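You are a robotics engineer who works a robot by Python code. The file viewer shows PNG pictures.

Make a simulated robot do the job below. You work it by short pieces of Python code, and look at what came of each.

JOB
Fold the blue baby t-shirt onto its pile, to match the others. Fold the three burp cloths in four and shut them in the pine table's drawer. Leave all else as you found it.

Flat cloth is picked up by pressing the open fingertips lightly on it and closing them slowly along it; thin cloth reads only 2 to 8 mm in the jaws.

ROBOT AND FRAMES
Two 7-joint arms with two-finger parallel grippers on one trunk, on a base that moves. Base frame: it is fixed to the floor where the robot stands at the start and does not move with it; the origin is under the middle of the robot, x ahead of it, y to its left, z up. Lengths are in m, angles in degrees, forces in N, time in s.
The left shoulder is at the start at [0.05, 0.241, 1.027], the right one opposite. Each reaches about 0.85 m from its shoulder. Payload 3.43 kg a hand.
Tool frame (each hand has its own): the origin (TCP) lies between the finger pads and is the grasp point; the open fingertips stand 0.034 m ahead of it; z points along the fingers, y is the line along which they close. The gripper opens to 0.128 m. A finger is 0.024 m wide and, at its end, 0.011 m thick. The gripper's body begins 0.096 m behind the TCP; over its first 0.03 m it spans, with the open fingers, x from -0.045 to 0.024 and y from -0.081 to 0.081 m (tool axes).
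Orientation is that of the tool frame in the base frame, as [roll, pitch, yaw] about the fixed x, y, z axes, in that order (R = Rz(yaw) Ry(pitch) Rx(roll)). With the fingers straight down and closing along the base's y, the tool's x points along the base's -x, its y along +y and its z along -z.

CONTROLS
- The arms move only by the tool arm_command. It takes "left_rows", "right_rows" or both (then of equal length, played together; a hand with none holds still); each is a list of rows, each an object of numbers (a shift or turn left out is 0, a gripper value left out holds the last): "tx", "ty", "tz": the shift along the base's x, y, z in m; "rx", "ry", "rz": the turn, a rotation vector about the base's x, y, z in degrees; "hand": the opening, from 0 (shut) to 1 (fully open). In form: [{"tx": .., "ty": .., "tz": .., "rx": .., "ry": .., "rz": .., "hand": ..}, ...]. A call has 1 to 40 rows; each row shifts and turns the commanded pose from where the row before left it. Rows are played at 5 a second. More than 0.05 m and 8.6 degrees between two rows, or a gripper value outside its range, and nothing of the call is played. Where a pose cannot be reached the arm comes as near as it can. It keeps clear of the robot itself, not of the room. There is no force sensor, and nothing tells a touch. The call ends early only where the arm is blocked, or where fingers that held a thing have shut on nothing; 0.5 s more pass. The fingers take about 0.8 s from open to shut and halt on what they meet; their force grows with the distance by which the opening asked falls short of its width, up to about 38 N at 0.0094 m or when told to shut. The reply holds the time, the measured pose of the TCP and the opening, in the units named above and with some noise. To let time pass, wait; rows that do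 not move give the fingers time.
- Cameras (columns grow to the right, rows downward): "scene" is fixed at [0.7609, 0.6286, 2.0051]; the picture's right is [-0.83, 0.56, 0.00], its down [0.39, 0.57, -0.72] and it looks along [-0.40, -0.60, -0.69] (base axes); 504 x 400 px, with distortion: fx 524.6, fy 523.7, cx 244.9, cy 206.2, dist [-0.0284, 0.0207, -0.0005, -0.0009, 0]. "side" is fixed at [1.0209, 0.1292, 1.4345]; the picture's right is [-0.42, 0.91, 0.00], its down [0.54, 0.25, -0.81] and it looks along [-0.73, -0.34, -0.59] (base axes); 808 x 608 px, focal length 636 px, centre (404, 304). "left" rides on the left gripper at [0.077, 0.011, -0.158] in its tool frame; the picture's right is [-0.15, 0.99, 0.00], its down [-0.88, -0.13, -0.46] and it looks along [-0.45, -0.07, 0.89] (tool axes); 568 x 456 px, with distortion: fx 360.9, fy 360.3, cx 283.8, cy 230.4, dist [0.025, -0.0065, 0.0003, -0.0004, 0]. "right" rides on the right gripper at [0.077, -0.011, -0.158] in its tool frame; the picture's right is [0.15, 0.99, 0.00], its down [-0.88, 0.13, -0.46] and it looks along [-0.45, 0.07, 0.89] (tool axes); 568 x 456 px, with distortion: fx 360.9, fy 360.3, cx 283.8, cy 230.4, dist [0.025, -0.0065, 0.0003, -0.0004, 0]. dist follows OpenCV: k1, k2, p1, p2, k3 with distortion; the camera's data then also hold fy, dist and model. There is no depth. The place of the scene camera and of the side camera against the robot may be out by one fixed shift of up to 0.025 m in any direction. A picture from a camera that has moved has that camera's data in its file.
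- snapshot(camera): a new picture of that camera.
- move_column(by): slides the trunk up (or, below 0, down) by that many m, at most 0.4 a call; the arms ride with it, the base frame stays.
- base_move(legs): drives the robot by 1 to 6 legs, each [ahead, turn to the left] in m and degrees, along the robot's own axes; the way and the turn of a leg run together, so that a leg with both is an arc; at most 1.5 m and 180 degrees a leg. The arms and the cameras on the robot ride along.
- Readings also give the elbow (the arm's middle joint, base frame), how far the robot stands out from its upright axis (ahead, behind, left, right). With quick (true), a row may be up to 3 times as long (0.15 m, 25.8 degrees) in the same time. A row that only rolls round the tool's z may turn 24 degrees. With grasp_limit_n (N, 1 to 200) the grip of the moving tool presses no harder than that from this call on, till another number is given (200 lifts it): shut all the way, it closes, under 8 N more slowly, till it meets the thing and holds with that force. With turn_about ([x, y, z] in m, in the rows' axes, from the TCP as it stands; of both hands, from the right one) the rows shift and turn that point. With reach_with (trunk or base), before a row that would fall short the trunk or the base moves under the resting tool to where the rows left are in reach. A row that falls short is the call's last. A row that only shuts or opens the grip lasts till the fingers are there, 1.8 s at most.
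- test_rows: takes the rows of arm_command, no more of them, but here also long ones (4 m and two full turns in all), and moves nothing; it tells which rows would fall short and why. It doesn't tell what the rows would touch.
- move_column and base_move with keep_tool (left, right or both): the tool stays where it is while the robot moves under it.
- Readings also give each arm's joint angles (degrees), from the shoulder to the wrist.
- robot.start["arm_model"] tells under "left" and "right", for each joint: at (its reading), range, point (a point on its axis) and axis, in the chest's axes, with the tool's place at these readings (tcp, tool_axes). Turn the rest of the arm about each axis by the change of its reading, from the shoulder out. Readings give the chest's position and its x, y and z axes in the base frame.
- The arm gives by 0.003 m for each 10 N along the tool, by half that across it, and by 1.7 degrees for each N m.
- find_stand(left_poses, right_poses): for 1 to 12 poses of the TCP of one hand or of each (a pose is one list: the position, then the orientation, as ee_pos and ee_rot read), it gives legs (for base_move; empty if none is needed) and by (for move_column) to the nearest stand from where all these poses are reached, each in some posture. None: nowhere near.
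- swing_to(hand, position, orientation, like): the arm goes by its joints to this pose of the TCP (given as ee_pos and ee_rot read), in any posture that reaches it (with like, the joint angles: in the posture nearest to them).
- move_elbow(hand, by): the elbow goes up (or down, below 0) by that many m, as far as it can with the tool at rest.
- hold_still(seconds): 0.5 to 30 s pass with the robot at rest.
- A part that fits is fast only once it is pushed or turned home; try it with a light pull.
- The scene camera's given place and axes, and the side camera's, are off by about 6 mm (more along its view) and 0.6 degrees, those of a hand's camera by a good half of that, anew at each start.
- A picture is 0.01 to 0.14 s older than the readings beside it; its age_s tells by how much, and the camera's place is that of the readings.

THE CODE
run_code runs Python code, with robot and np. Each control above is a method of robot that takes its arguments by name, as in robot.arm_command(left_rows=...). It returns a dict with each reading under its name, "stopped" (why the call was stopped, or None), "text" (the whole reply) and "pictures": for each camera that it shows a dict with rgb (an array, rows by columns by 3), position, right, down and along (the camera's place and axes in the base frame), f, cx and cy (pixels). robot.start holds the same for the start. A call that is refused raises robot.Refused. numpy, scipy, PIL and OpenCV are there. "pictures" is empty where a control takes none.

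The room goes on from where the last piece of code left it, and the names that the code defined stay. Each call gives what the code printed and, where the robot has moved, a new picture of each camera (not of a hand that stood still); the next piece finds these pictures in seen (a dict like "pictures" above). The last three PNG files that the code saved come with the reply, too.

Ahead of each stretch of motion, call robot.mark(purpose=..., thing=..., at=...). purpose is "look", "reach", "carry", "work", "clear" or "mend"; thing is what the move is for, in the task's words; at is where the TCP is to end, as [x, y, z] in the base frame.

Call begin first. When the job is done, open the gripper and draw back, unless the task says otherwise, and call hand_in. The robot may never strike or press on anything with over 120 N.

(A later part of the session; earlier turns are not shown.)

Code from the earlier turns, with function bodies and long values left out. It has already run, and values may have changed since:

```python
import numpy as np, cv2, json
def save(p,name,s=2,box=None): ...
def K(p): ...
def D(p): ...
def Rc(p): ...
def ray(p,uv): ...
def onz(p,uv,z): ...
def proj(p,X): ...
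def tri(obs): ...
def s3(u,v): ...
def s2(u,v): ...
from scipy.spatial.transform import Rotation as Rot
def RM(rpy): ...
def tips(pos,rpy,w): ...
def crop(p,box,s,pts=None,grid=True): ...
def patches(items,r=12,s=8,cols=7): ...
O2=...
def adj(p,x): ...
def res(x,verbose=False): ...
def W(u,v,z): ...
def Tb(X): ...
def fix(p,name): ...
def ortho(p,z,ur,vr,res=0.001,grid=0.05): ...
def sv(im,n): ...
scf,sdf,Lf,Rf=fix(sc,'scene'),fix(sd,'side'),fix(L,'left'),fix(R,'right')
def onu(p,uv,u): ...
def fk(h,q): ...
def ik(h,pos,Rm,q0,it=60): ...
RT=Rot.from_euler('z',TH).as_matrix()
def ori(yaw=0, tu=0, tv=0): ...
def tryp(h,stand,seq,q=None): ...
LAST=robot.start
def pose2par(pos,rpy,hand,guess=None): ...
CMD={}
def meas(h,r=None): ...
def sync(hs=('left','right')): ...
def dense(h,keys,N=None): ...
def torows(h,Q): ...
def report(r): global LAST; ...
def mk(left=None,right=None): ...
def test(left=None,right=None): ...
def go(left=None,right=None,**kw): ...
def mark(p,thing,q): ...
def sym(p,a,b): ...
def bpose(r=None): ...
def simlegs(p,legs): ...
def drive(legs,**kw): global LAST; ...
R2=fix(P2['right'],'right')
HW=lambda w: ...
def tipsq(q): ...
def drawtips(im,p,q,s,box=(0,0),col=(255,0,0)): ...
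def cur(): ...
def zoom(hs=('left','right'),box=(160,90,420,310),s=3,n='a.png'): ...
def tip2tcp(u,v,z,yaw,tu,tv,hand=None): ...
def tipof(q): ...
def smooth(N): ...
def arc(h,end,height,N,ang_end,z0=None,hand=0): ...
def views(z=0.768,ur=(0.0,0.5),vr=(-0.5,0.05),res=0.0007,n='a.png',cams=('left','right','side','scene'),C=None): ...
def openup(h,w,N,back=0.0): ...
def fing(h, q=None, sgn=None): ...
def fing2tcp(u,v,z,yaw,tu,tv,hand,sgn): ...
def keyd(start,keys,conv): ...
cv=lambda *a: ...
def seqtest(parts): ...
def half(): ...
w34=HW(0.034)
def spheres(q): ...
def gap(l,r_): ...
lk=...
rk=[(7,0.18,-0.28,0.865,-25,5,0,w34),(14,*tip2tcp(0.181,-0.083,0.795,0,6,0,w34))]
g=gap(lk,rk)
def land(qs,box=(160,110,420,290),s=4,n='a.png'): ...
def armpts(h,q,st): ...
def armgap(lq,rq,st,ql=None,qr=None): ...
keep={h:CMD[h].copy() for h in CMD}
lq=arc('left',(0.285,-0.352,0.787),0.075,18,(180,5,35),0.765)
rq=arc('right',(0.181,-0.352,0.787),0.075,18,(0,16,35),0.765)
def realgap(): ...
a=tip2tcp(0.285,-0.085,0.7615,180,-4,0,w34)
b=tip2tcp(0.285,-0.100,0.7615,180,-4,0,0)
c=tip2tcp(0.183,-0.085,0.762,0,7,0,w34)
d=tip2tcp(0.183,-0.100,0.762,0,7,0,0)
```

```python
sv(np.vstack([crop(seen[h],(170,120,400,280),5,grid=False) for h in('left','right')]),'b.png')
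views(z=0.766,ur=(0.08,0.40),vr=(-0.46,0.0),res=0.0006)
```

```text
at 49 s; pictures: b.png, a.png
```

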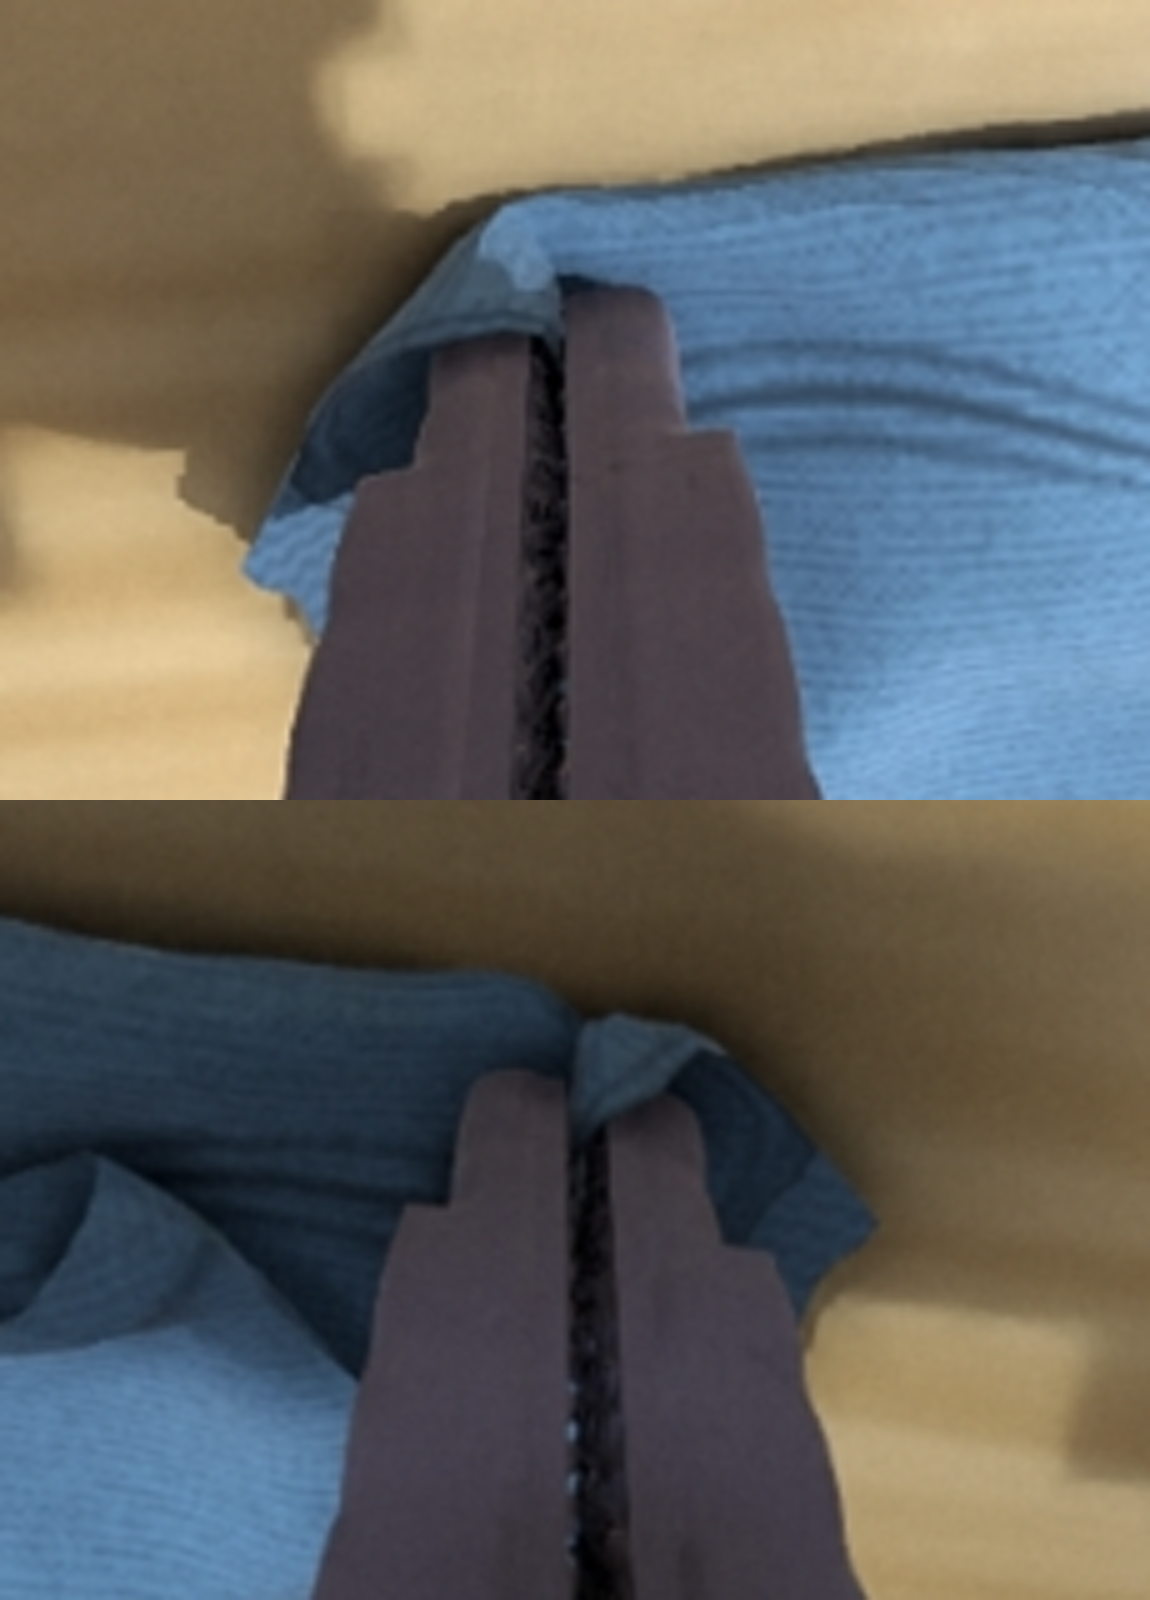

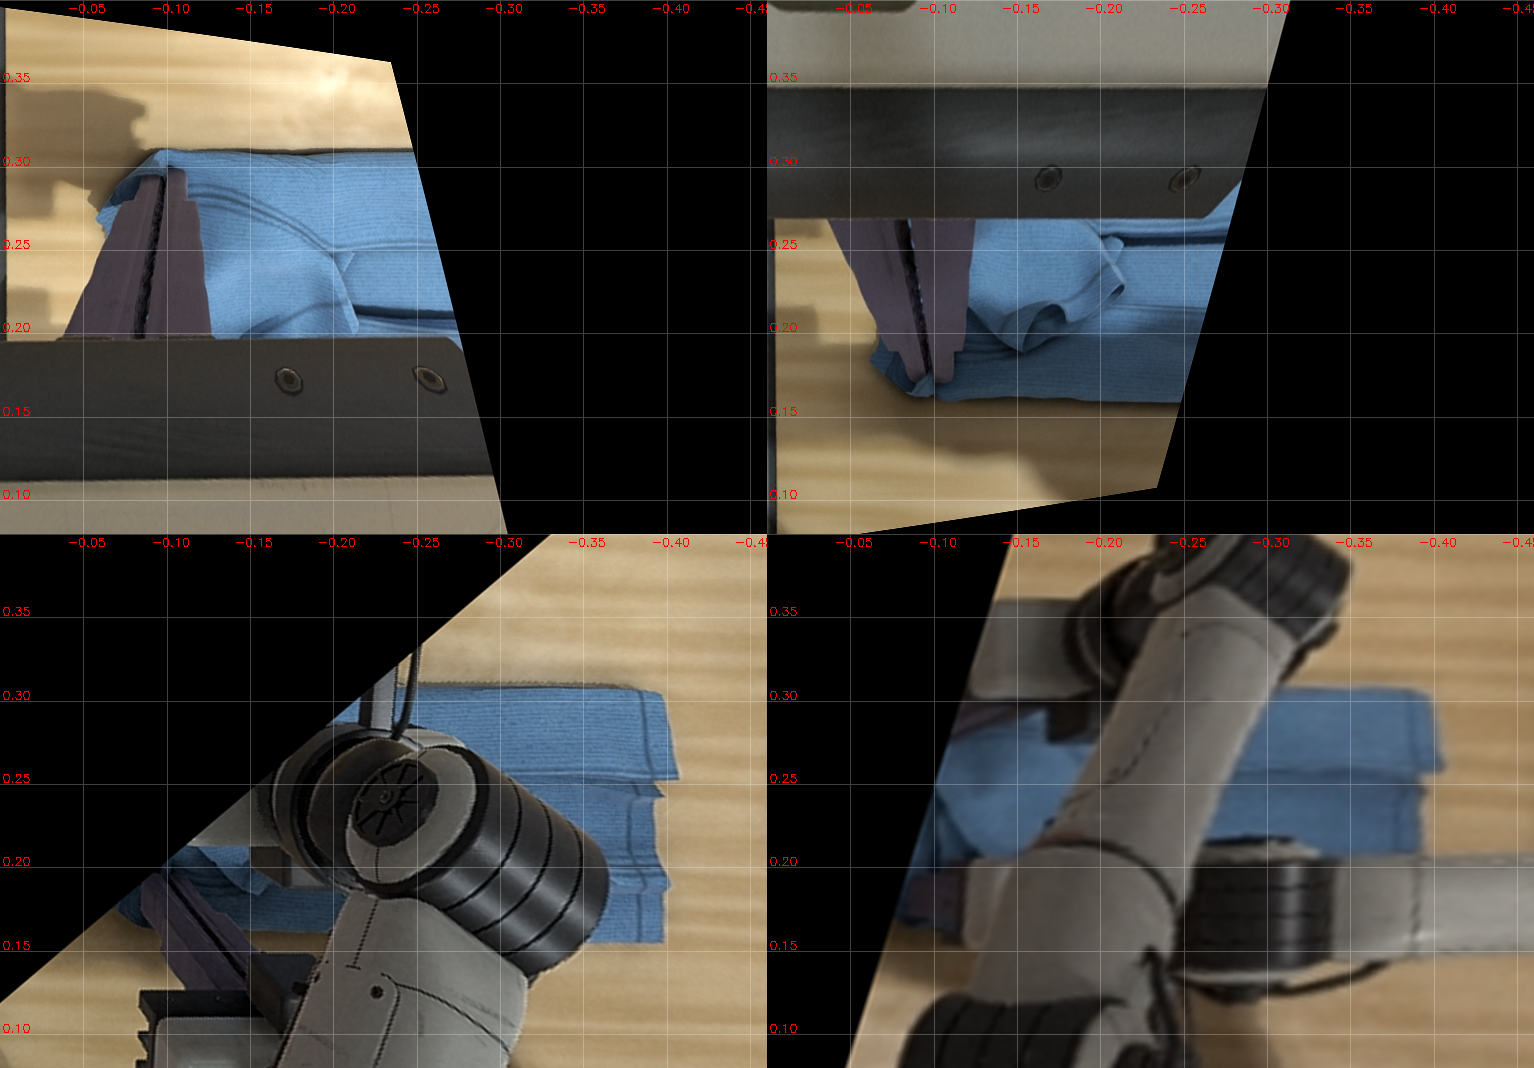

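```python
HL=arc('left',(0.287,-0.352,0.787),0.08,18,(180,3,35),0.765);HR=arc('right',(0.180,-0.352,0.787),0.08,18,(0,15,35),0.765)
mark('work','blue baby t-shirt',HL[-1])
t=test(HL[:8],HR[:8])
if 'every row' in t['text']: r=go(HL[:8],HR[:8])
```

```text
every row is in reach
t 51.1 stopped None
left uvz [ 0.2855 -0.208   0.885 ] ang [179.8  -1.1  15. ] w 0.0022 d [-0.9 -0.3  0.4] q [117.5, -11.0, -122.6, 54.8, -55.5, 90.4, 44.6]
right uvz [ 0.1761 -0.207   0.8853] ang [ 0.1 10.2 15. ] w 0.0026 d [0.4 0.6 1.3] q [116.2, 20.5, -101.6, 110.8, -80.0, 66.3, -81.4]
base [-0.2255 -0.2893] 9.2 chest z 1.0269
at 51 s; pictures: scene, right, left, side
```

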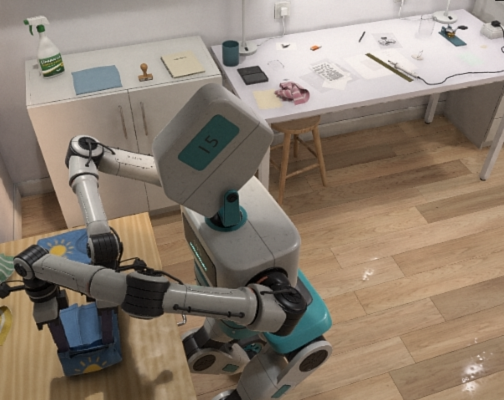

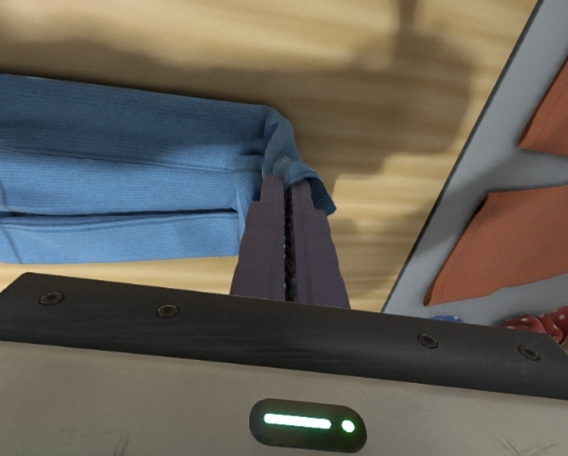

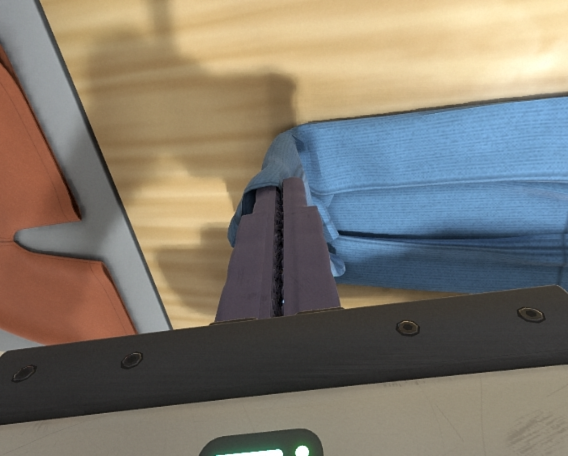

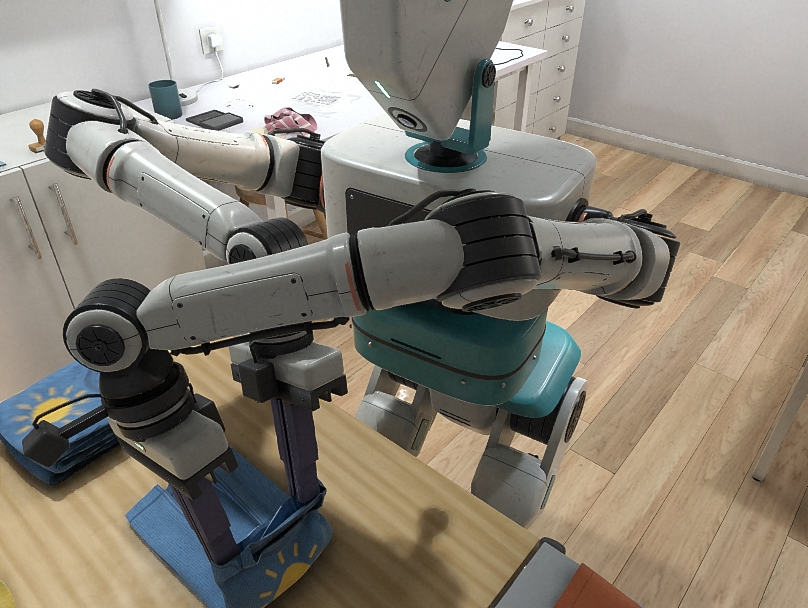

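```python
keepL,keepR=CMD['left'].copy(),CMD['right'].copy()
r=drive([[0,-24]],keep_tool='both')
print(CMD['left']-keepL,CMD['right']-keepR)
t=test(HL[8:],HR[8:])
```

```text
t 55.6 stopped None
left uvz [ 0.2863 -0.2089  0.8845] ang [180.1  -0.9  15.3] w 0.0022 d [0. 0. 0.] q [130.3, 21.5, -134.1, 89.6, -56.5, 83.0, 61.9]
right uvz [ 0.1764 -0.2077  0.8841] ang [-0.  10.4 14.9] w 0.0026 d [0. 0. 0.] q [110.8, -6.4, -95.2, 88.3, -76.4, 66.8, -100.3]
base [-0.2239 -0.2877] -14.8 chest z 1.0278
[-0.0001 -0.0012 -0.0001  0.0991  0.0477  0.2217  0.    ] [ 0.0007 -0.0001  0.0001 -0.0112 -0.0237 -0.142   0.    ]
every row is in reach
at 56 s; pictures: scene, side
```

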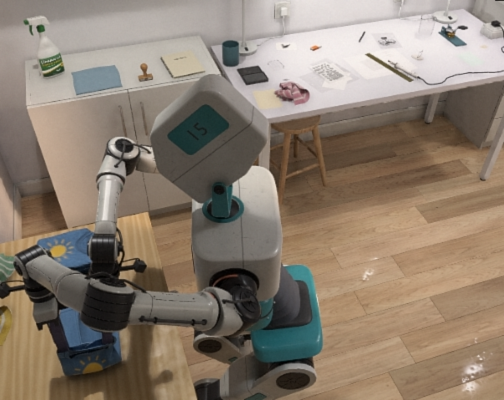

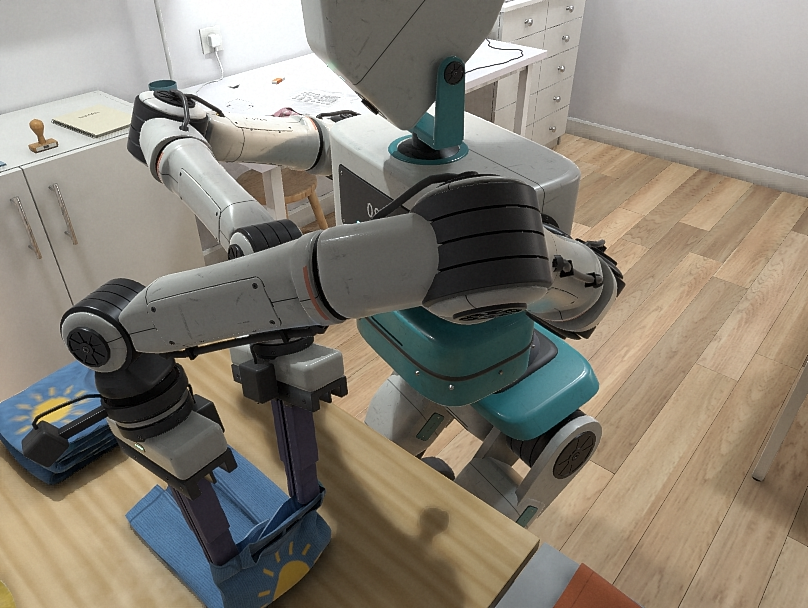

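```python
adjv=np.zeros((10,7));adjv[:,1]=np.linspace(0.0005,0.005,10)
r=go(HL[8:]+adjv,HR[8:]+adjv)
```

```text
t 58.1 stopped None
left uvz [ 0.2851 -0.3662  0.8151] ang [180.2   3.2  34.9] w 0.0024 d [-0.2  0.2  0.3] q [103.3, -17.2, -128.4, 43.4, -66.4, 103.6, 65.3]
right uvz [ 0.1715 -0.3664  0.8142] ang [ 0.  15.1 34.8] w 0.0026 d [-0.3 -0.1  0.4] q [94.6, 35.7, -100.5, 116.5, -89.4, 43.4, -114.7]
base [-0.2239 -0.2877] -14.8 chest z 1.0278
at 58 s; pictures: scene, right, left, side
```

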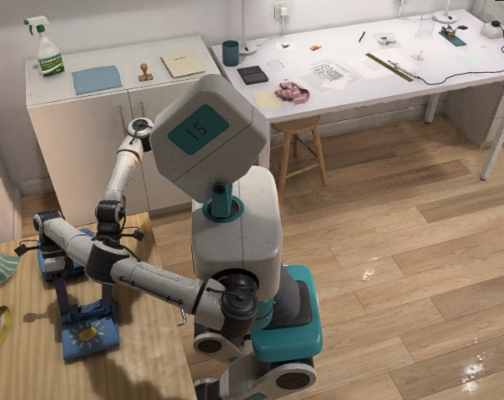

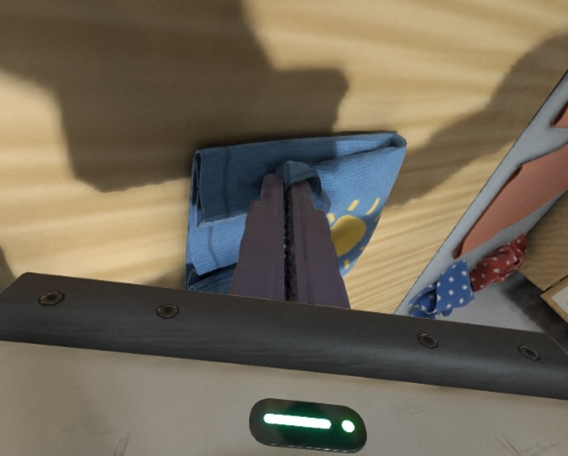

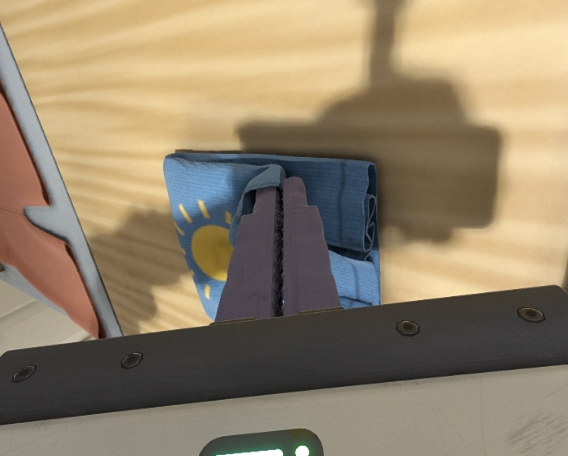

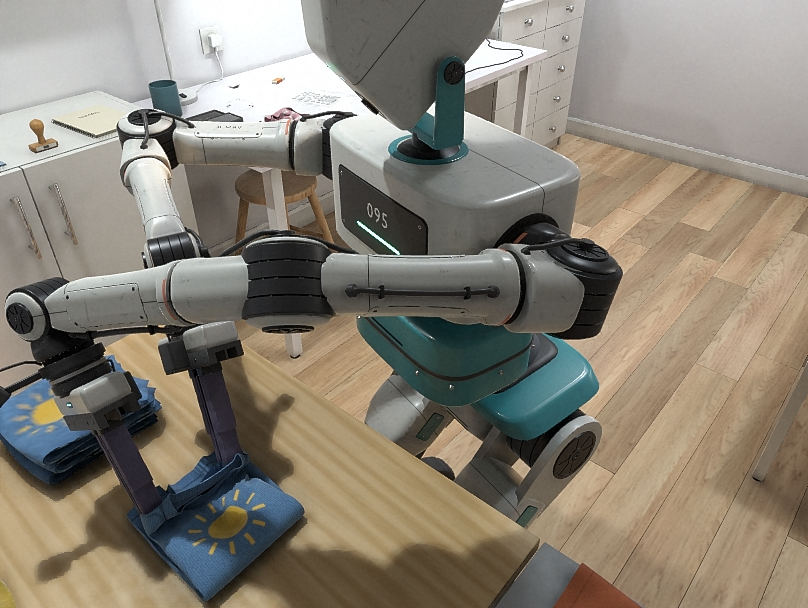

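```python
views(z=0.772,ur=(0.10,0.36),vr=(-0.46,-0.16),res=0.0005)
sv(crop(seen['side'],(110,420,320,608),6,grid=False),'c.png')
sv(np.vstack([crop(seen[h],(150,110,420,320),4,grid=False) for h in('left','right')]),'b.png')
```

```text
at 58 s; pictures: a.png, c.png, b.png
```

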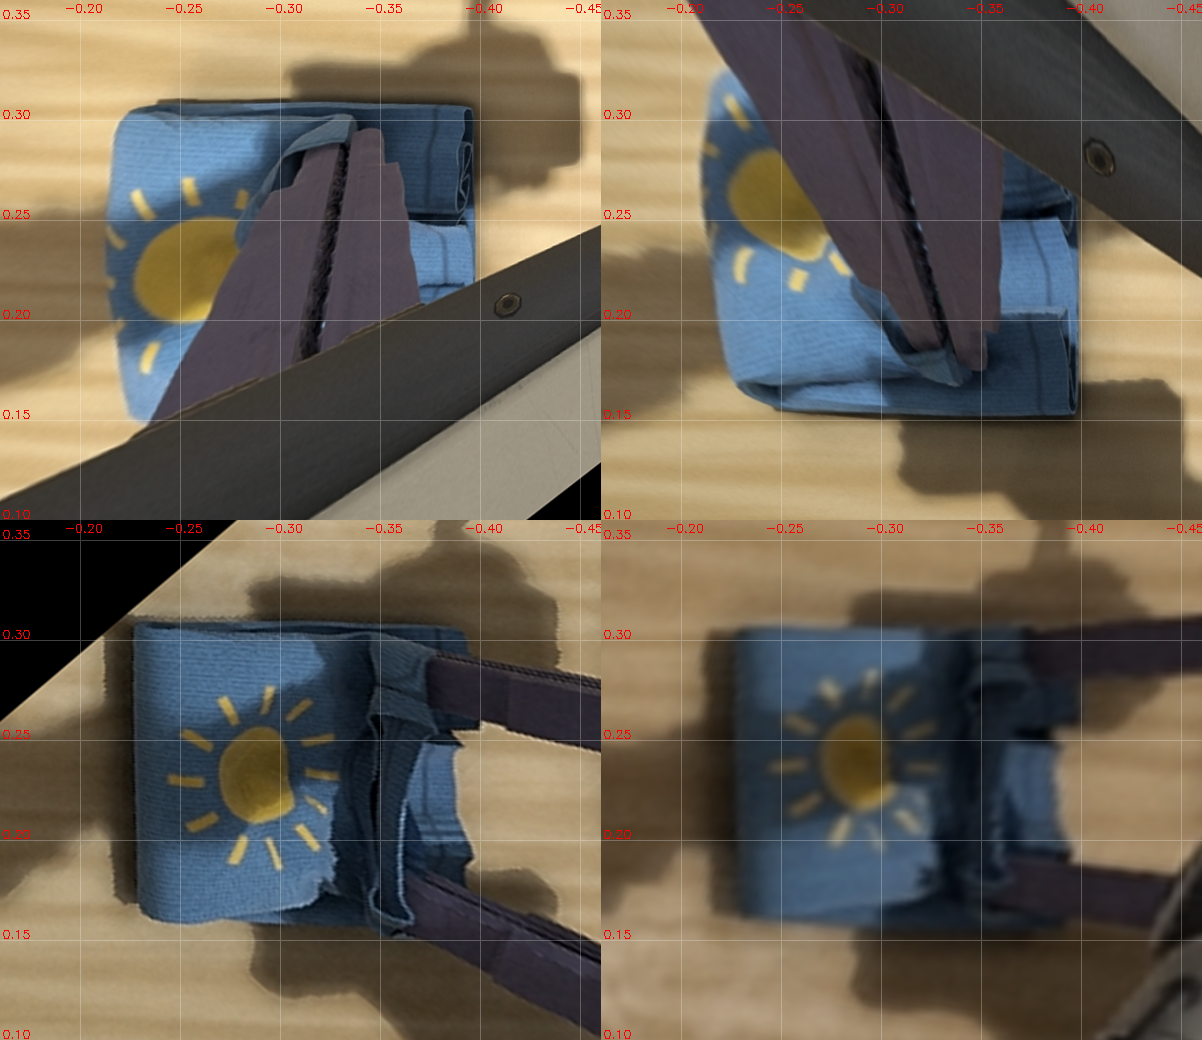

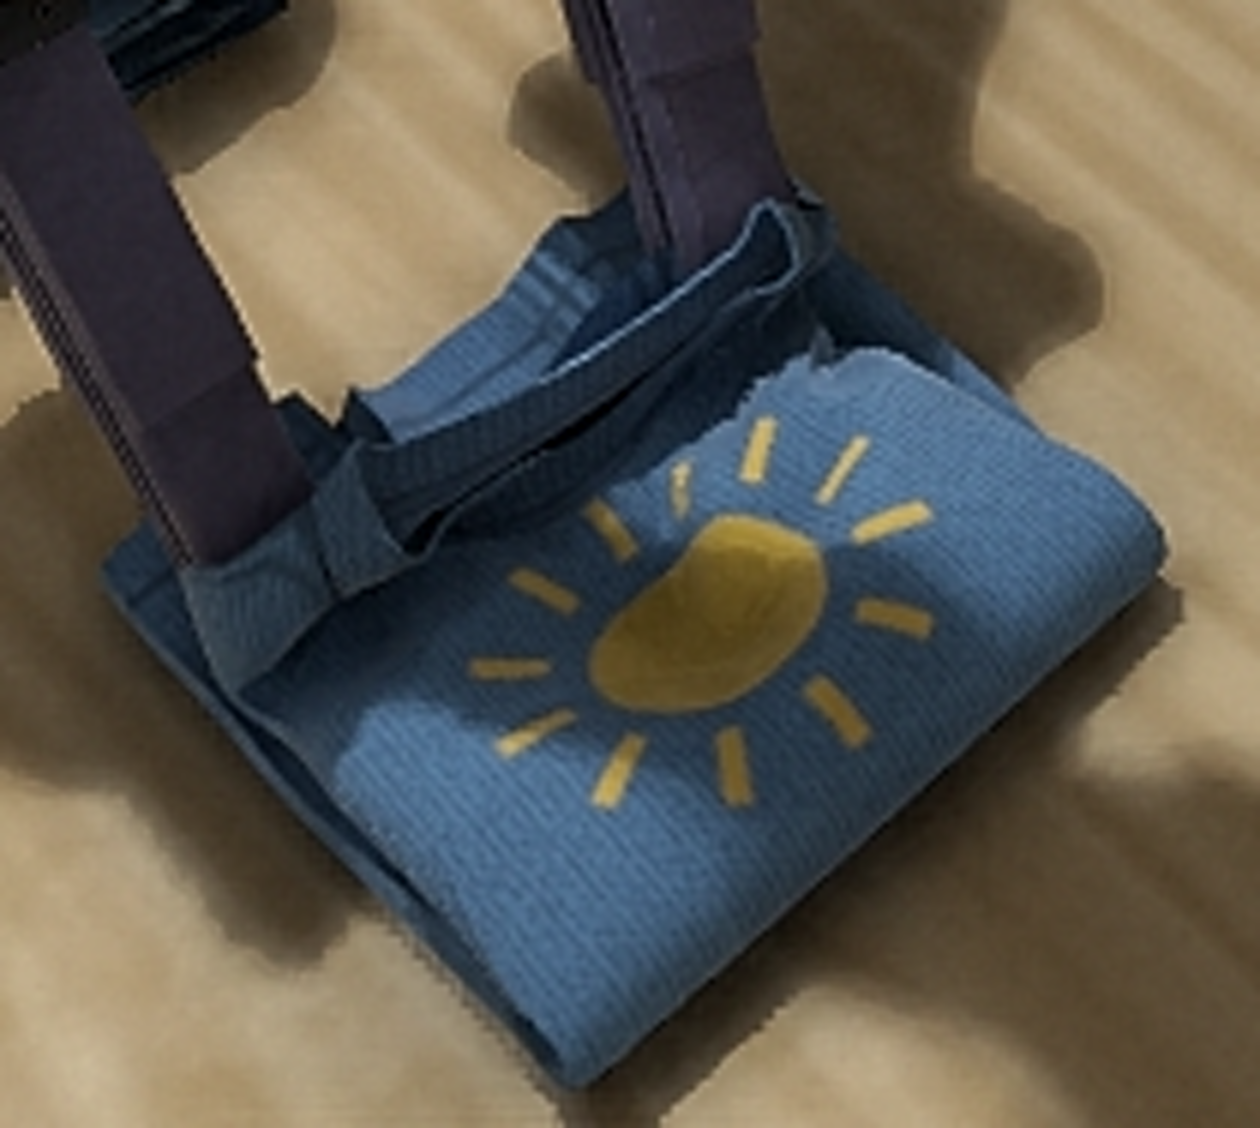

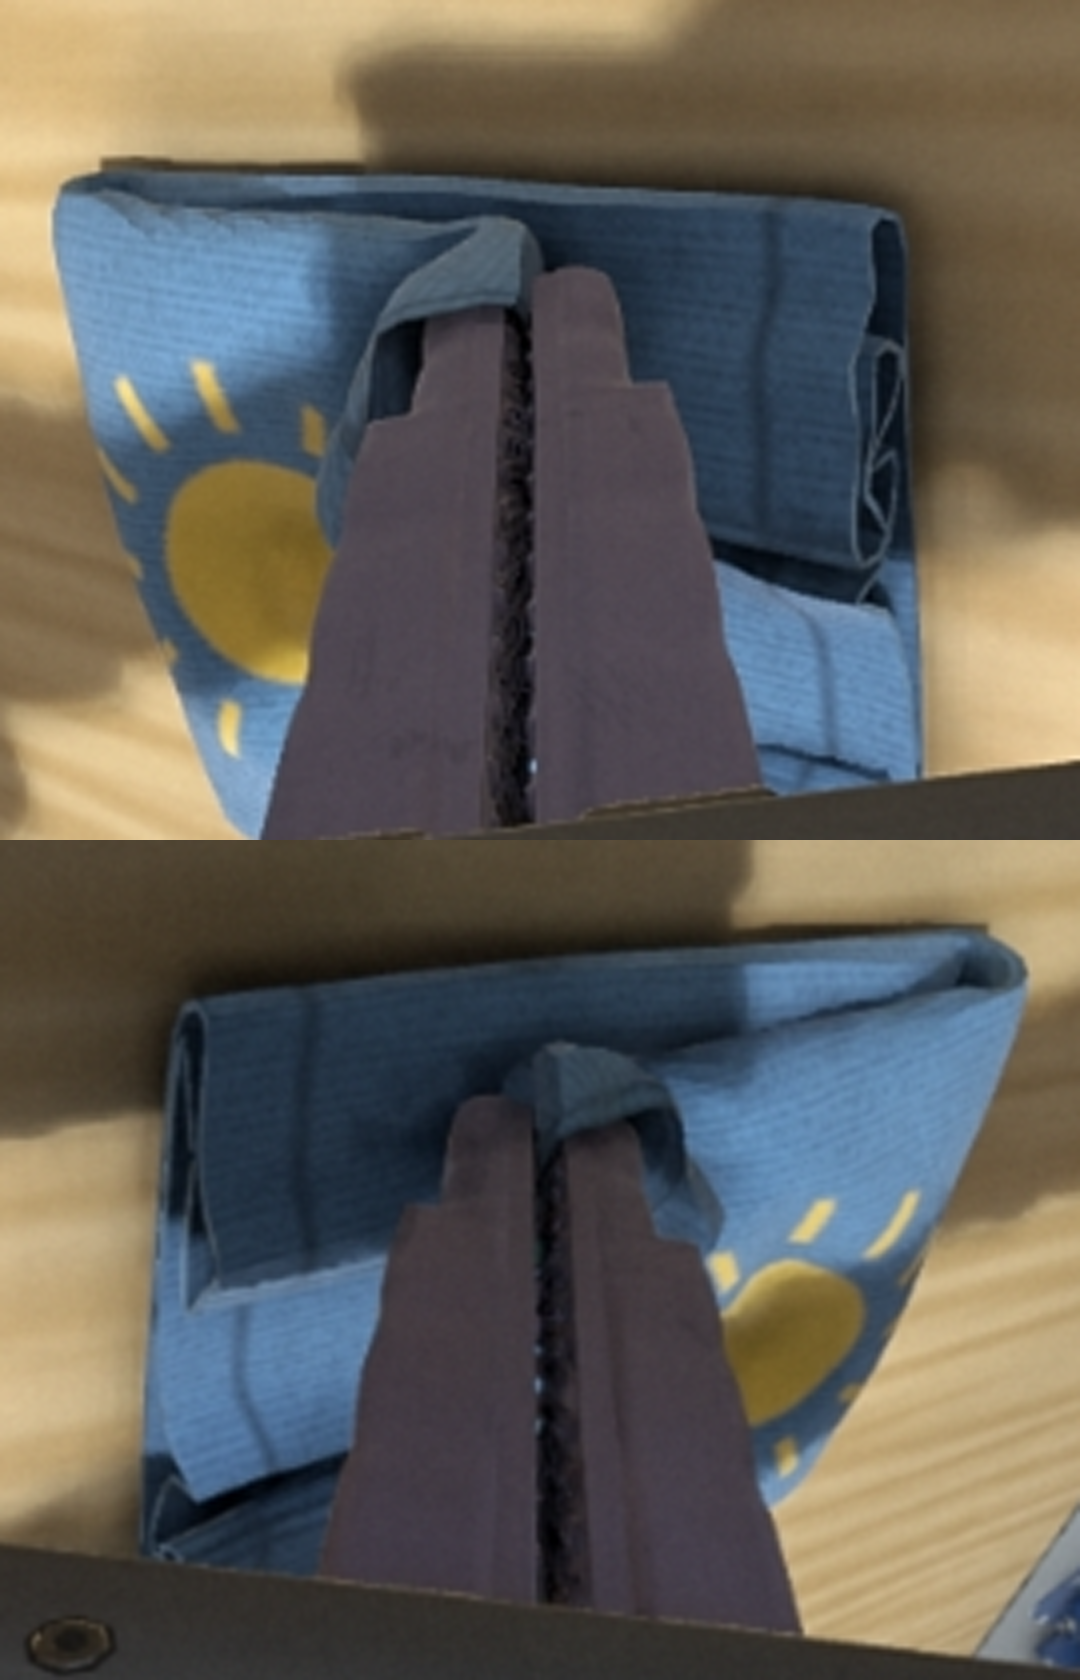

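```python
def slideout(h,w,dist,N,lift=0.0,nopen=3):
    q=CMD[h].copy();Rm=RT.T@ori(*q[3:6]);d=Rm[:,2];out=[]
    for k in range(nopen):
        p=q.copy();p[6]=HW(w);p[2]+=0.002;out.append(p)
    for s in smooth(N):
        p=out[nopen-1].copy();p[:3]-=d*dist*s;p[2]+=lift*s;out.append(p)
    return np.array(out)
lq=slideout('left',0.013,0.05,5);rq=slideout('right',0.013,0.05,5)
mark('clear','blue baby t-shirt',lq[-1])
t=test(lq,rq)
if 'every row' not in t['text']:
    lq[3:,5]-=np.linspace(2,9,5);t=test(lq,rq)
if 'every row' in t['text']: r=go(lq,rq)
```

```text
left hand would fall short: row 5, 6, 7, 8 (row 5: the arm would meet the robot's body; short by 0.01 m and 0.0 degrees; no clear posture reaches the last pose from here; it does with the base 0.2 m ahead and 0.0 to the left and the trunk moved by -0.15; it does with the tool turned by [-3.0, -12.0, -9.0] degrees about the base axes; with reach_with the robot looks for a place from which the rows are in reach)
every row is in reach
t 60.0 stopped None
left uvz [ 0.2831 -0.3949  0.8583] ang [180.1   2.7  26. ] w 0.0134 d [0.2 0.3 0.6] q [108.0, -14.7, -120.4, 44.4, -65.7, 102.8, 65.5]
right uvz [ 0.1592 -0.394   0.8555] ang [ 0.  15.1 34.8] w 0.0125 d [-0.4  0.6  0.4] q [98.3, 42.1, -96.7, 119.9, -81.8, 48.1, -118.9]
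base [-0.2239 -0.2877] -14.8 chest z 1.0279
at 60 s; pictures: scene, right, left, side
```

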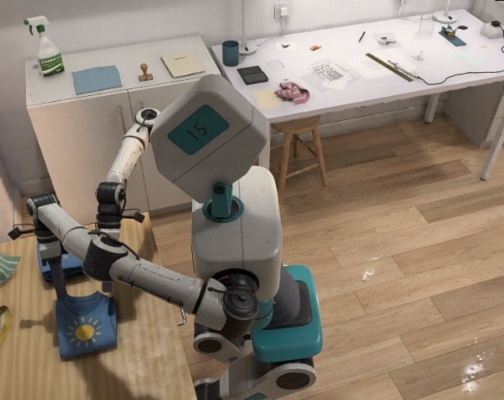

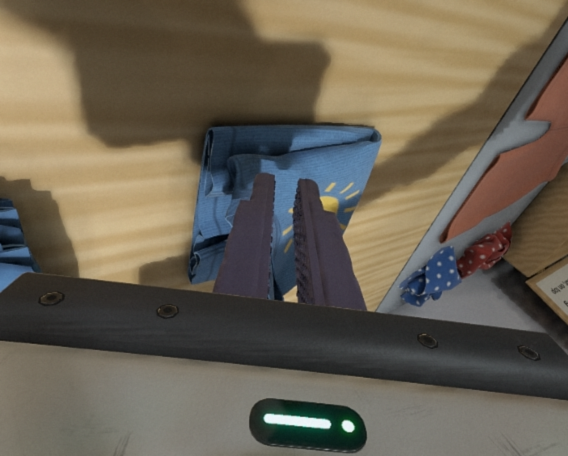

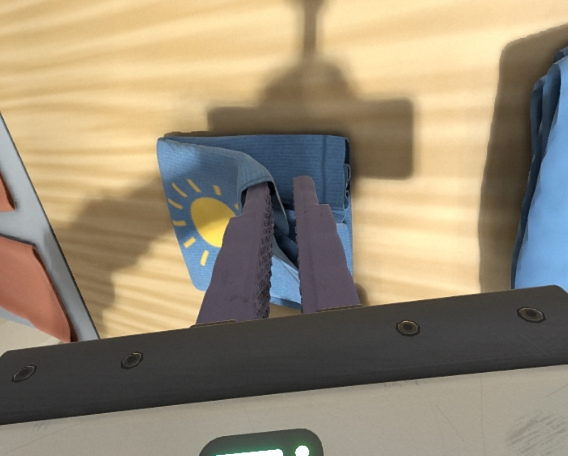

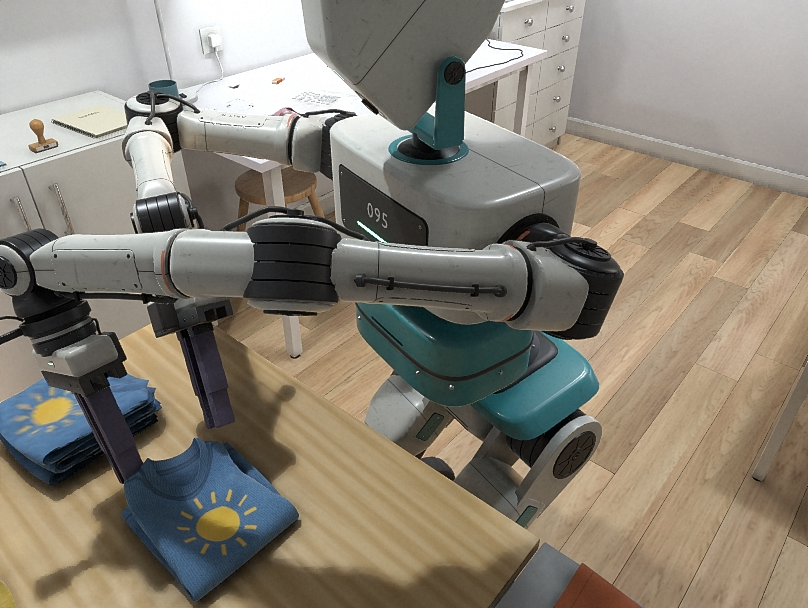

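```python
sv(crop(seen['side'],(100,400,320,608),6,grid=False),'c.png')
sv(np.vstack([crop(seen[h],(140,110,410,320),4,grid=False) for h in('left','right')]),'b.png')
views(z=0.772,ur=(0.10,0.36),vr=(-0.46,-0.16),res=0.0005)
print(tipof(CMD['left']))
```

```text
[ 0.2846 -0.3803  0.8272]
at 60 s; pictures: c.png, b.png, a.png
```

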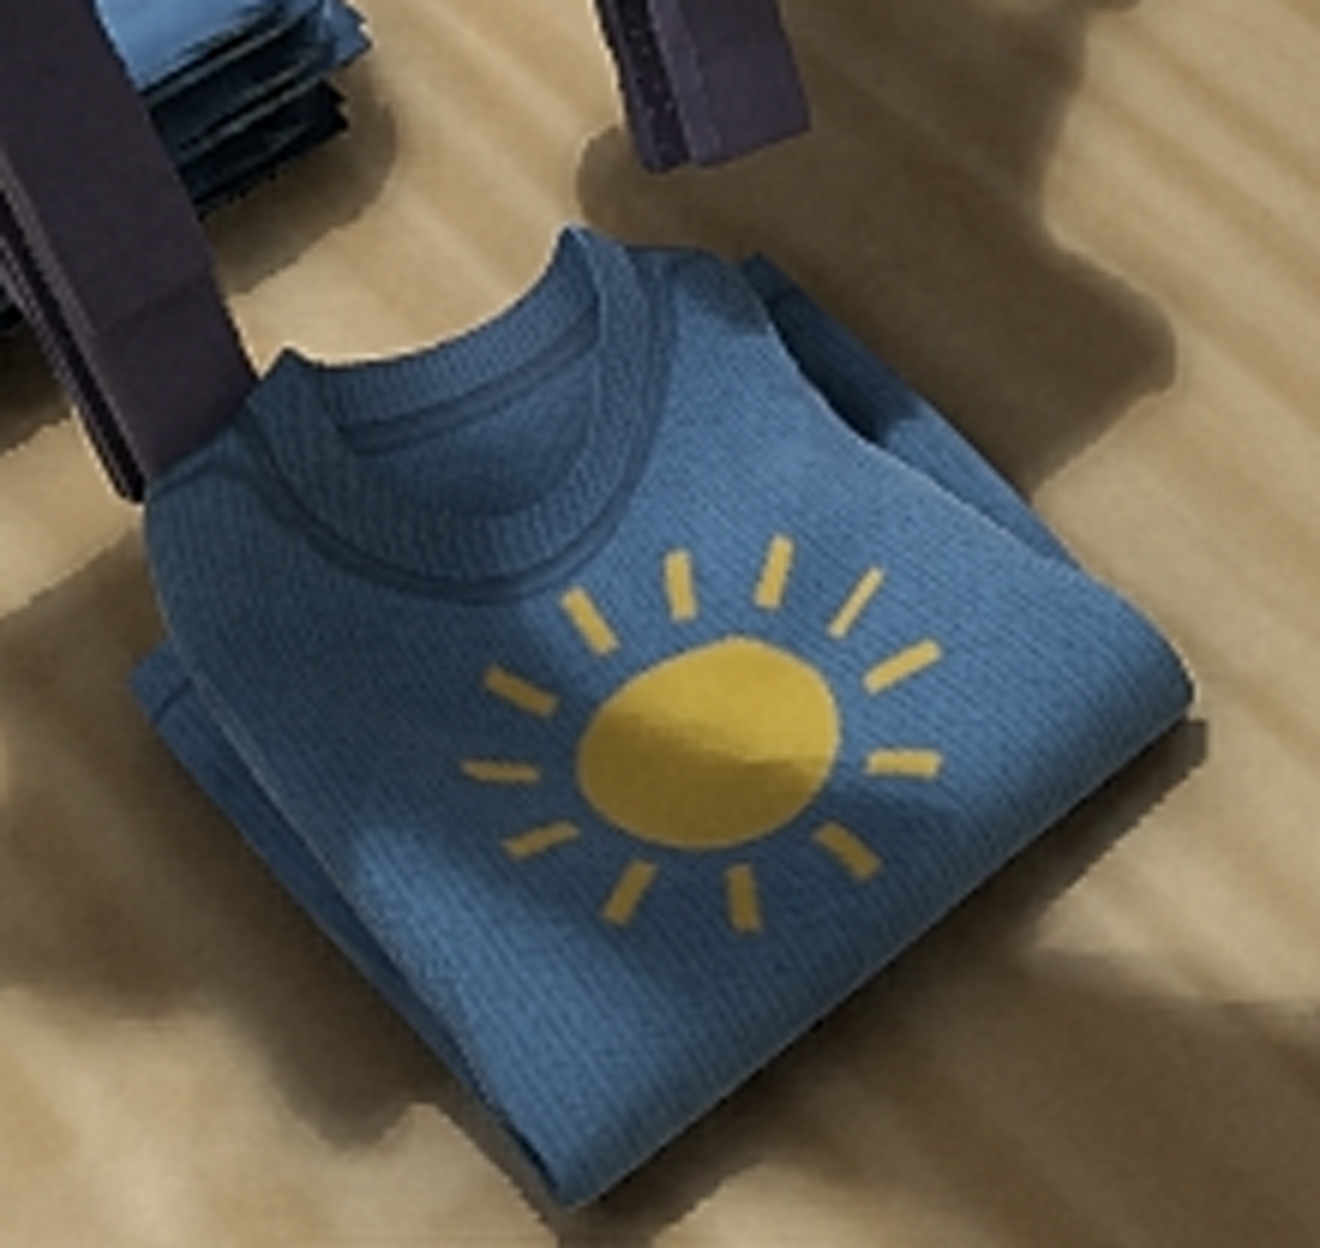

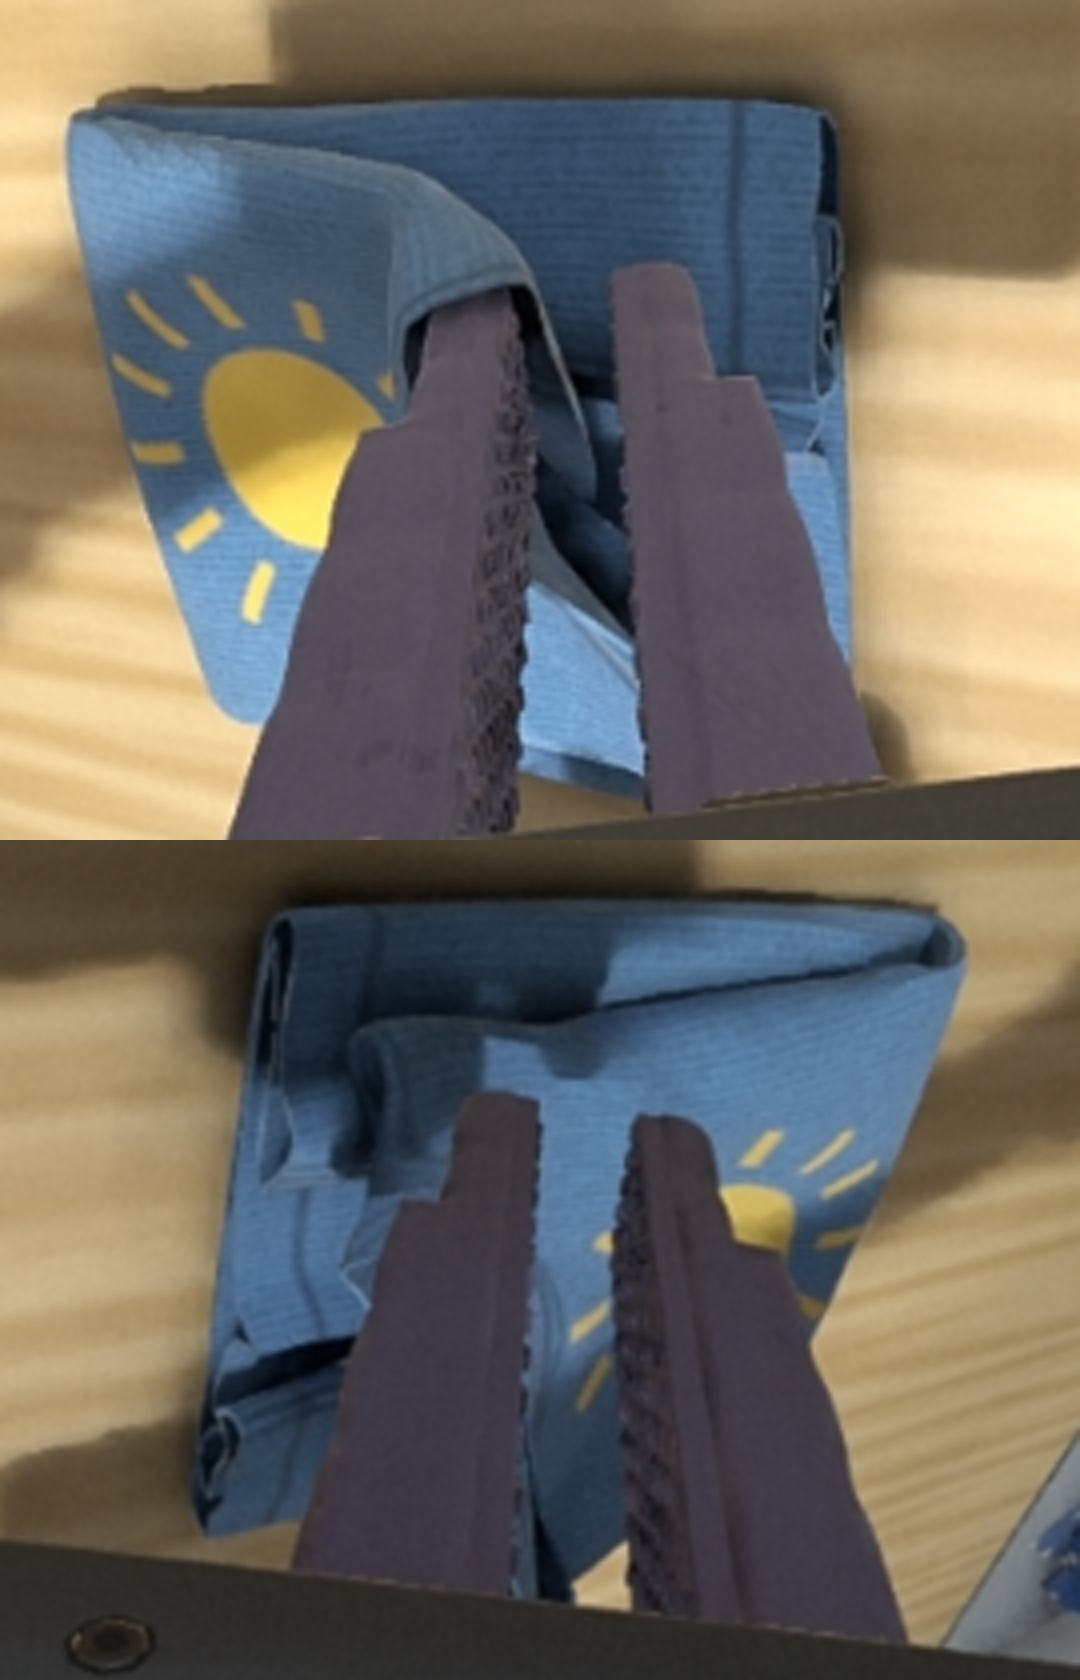

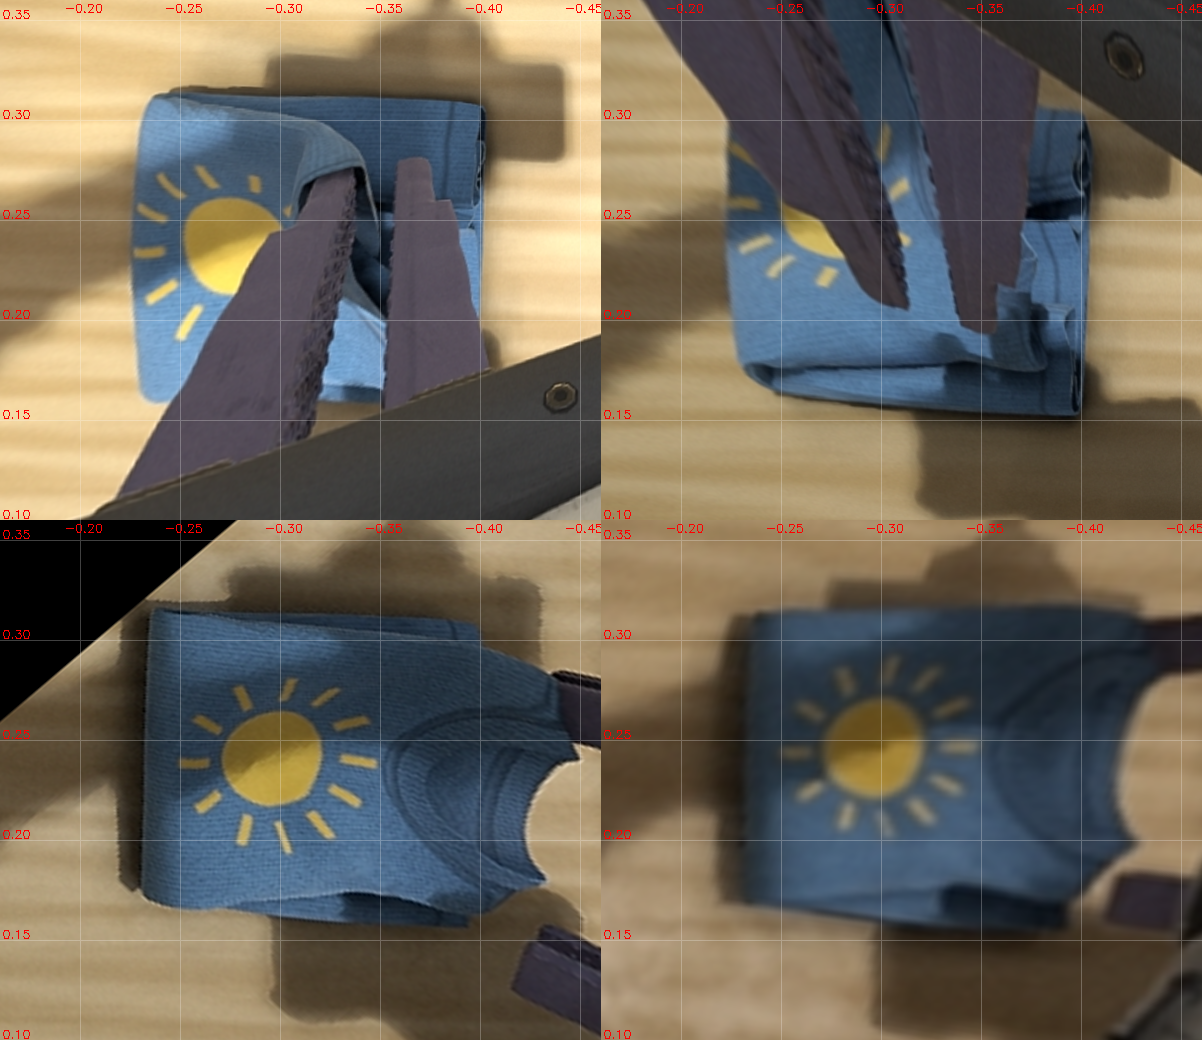

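```python
def tipkeys(h,keys):
    return keyd(np.r_[tipof(CMD[h]),CMD[h][3:]],keys,tip2tcp)
w13=HW(0.013)
lq=tipkeys('left',[(4,0.289,-0.381,0.789,180,3,26,w13),(9,0.287,-0.425,0.787,180,3,13,w13),(11,0.287,-0.44,0.80,180,3,8,w13)])
mark('mend','blue baby t-shirt',lq[-1])
t=test(lq);print(gap(lq,None))
if 'every row' in t['text']: r=go(lq)
```

```text
every row is in reach
[0.053 0.053 0.054 0.054 0.054 0.053 0.052 0.052 0.052 0.053 0.053]
t 62.7 stopped None
left uvz [ 0.2851 -0.4452  0.834 ] ang [180.2   2.8   8.1] w 0.0134 d [-0.1 -0.4  0.4] q [106.8, -8.7, -114.5, 51.9, -65.4, 87.0, 69.9]
right uvz [ 0.1594 -0.3942  0.8553] ang [ 0.  15.1 34.8] w 0.0125 d [-0.2  0.4  0.2] q [98.3, 42.1, -96.7, 119.8, -81.8, 48.1, -118.9]
base [-0.2239 -0.2877] -14.8 chest z 1.0279
at 63 s; pictures: scene, left, side
```

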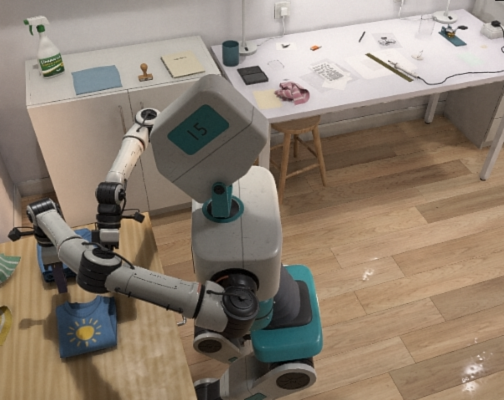

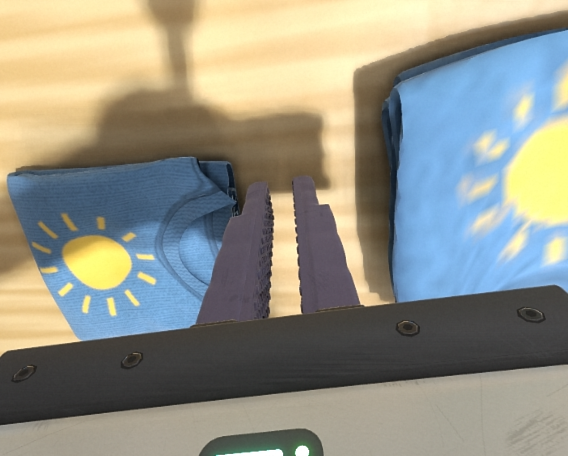

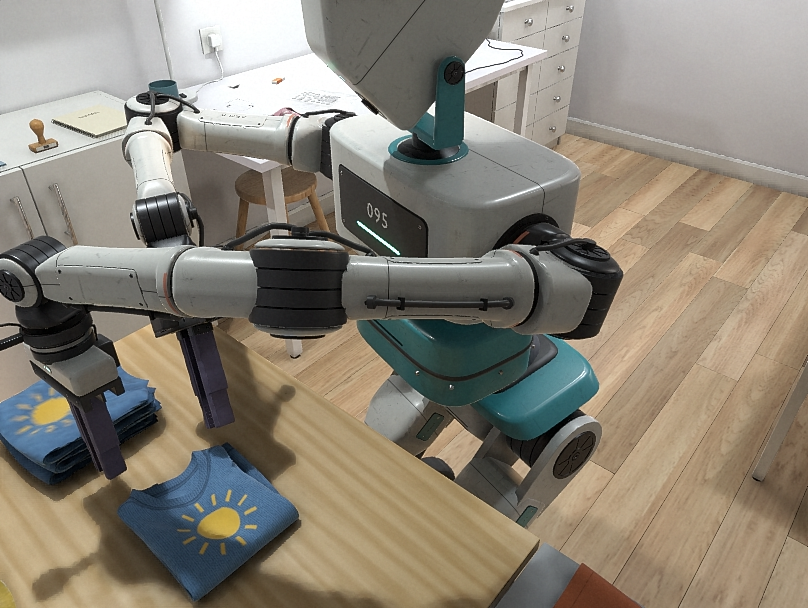

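```python
C=cur();C['right']=fix(robot.snapshot(camera='right')['pictures']['right'],'right')
views(z=0.774,ur=(0.10,0.36),vr=(-0.46,-0.16),res=0.0005,C=C)
sv(crop(seen['side'],(100,420,320,608),6,grid=False),'c.png')
print('sun',Tb(tri([(C['left'],(97,263)),(C['side'],(219,525)),(C['scene'],(86.5,334))])[0]))
print('pile sun',Tb(tri([(R2,(292.5,129.5)),(sdf,O2['sun']['sd']),(scf,O2['sun']['sc'])])[0]))
sv(ortho(R2,0.812,(0.12,0.42),(-0.72,-0.44),0.0004),'b.png')
```

```text
sun [ 0.2415 -0.2867  0.7783]
pile sun [ 0.2921 -0.5769  0.8151]
at 63 s; pictures: a.png, c.png, b.png
```

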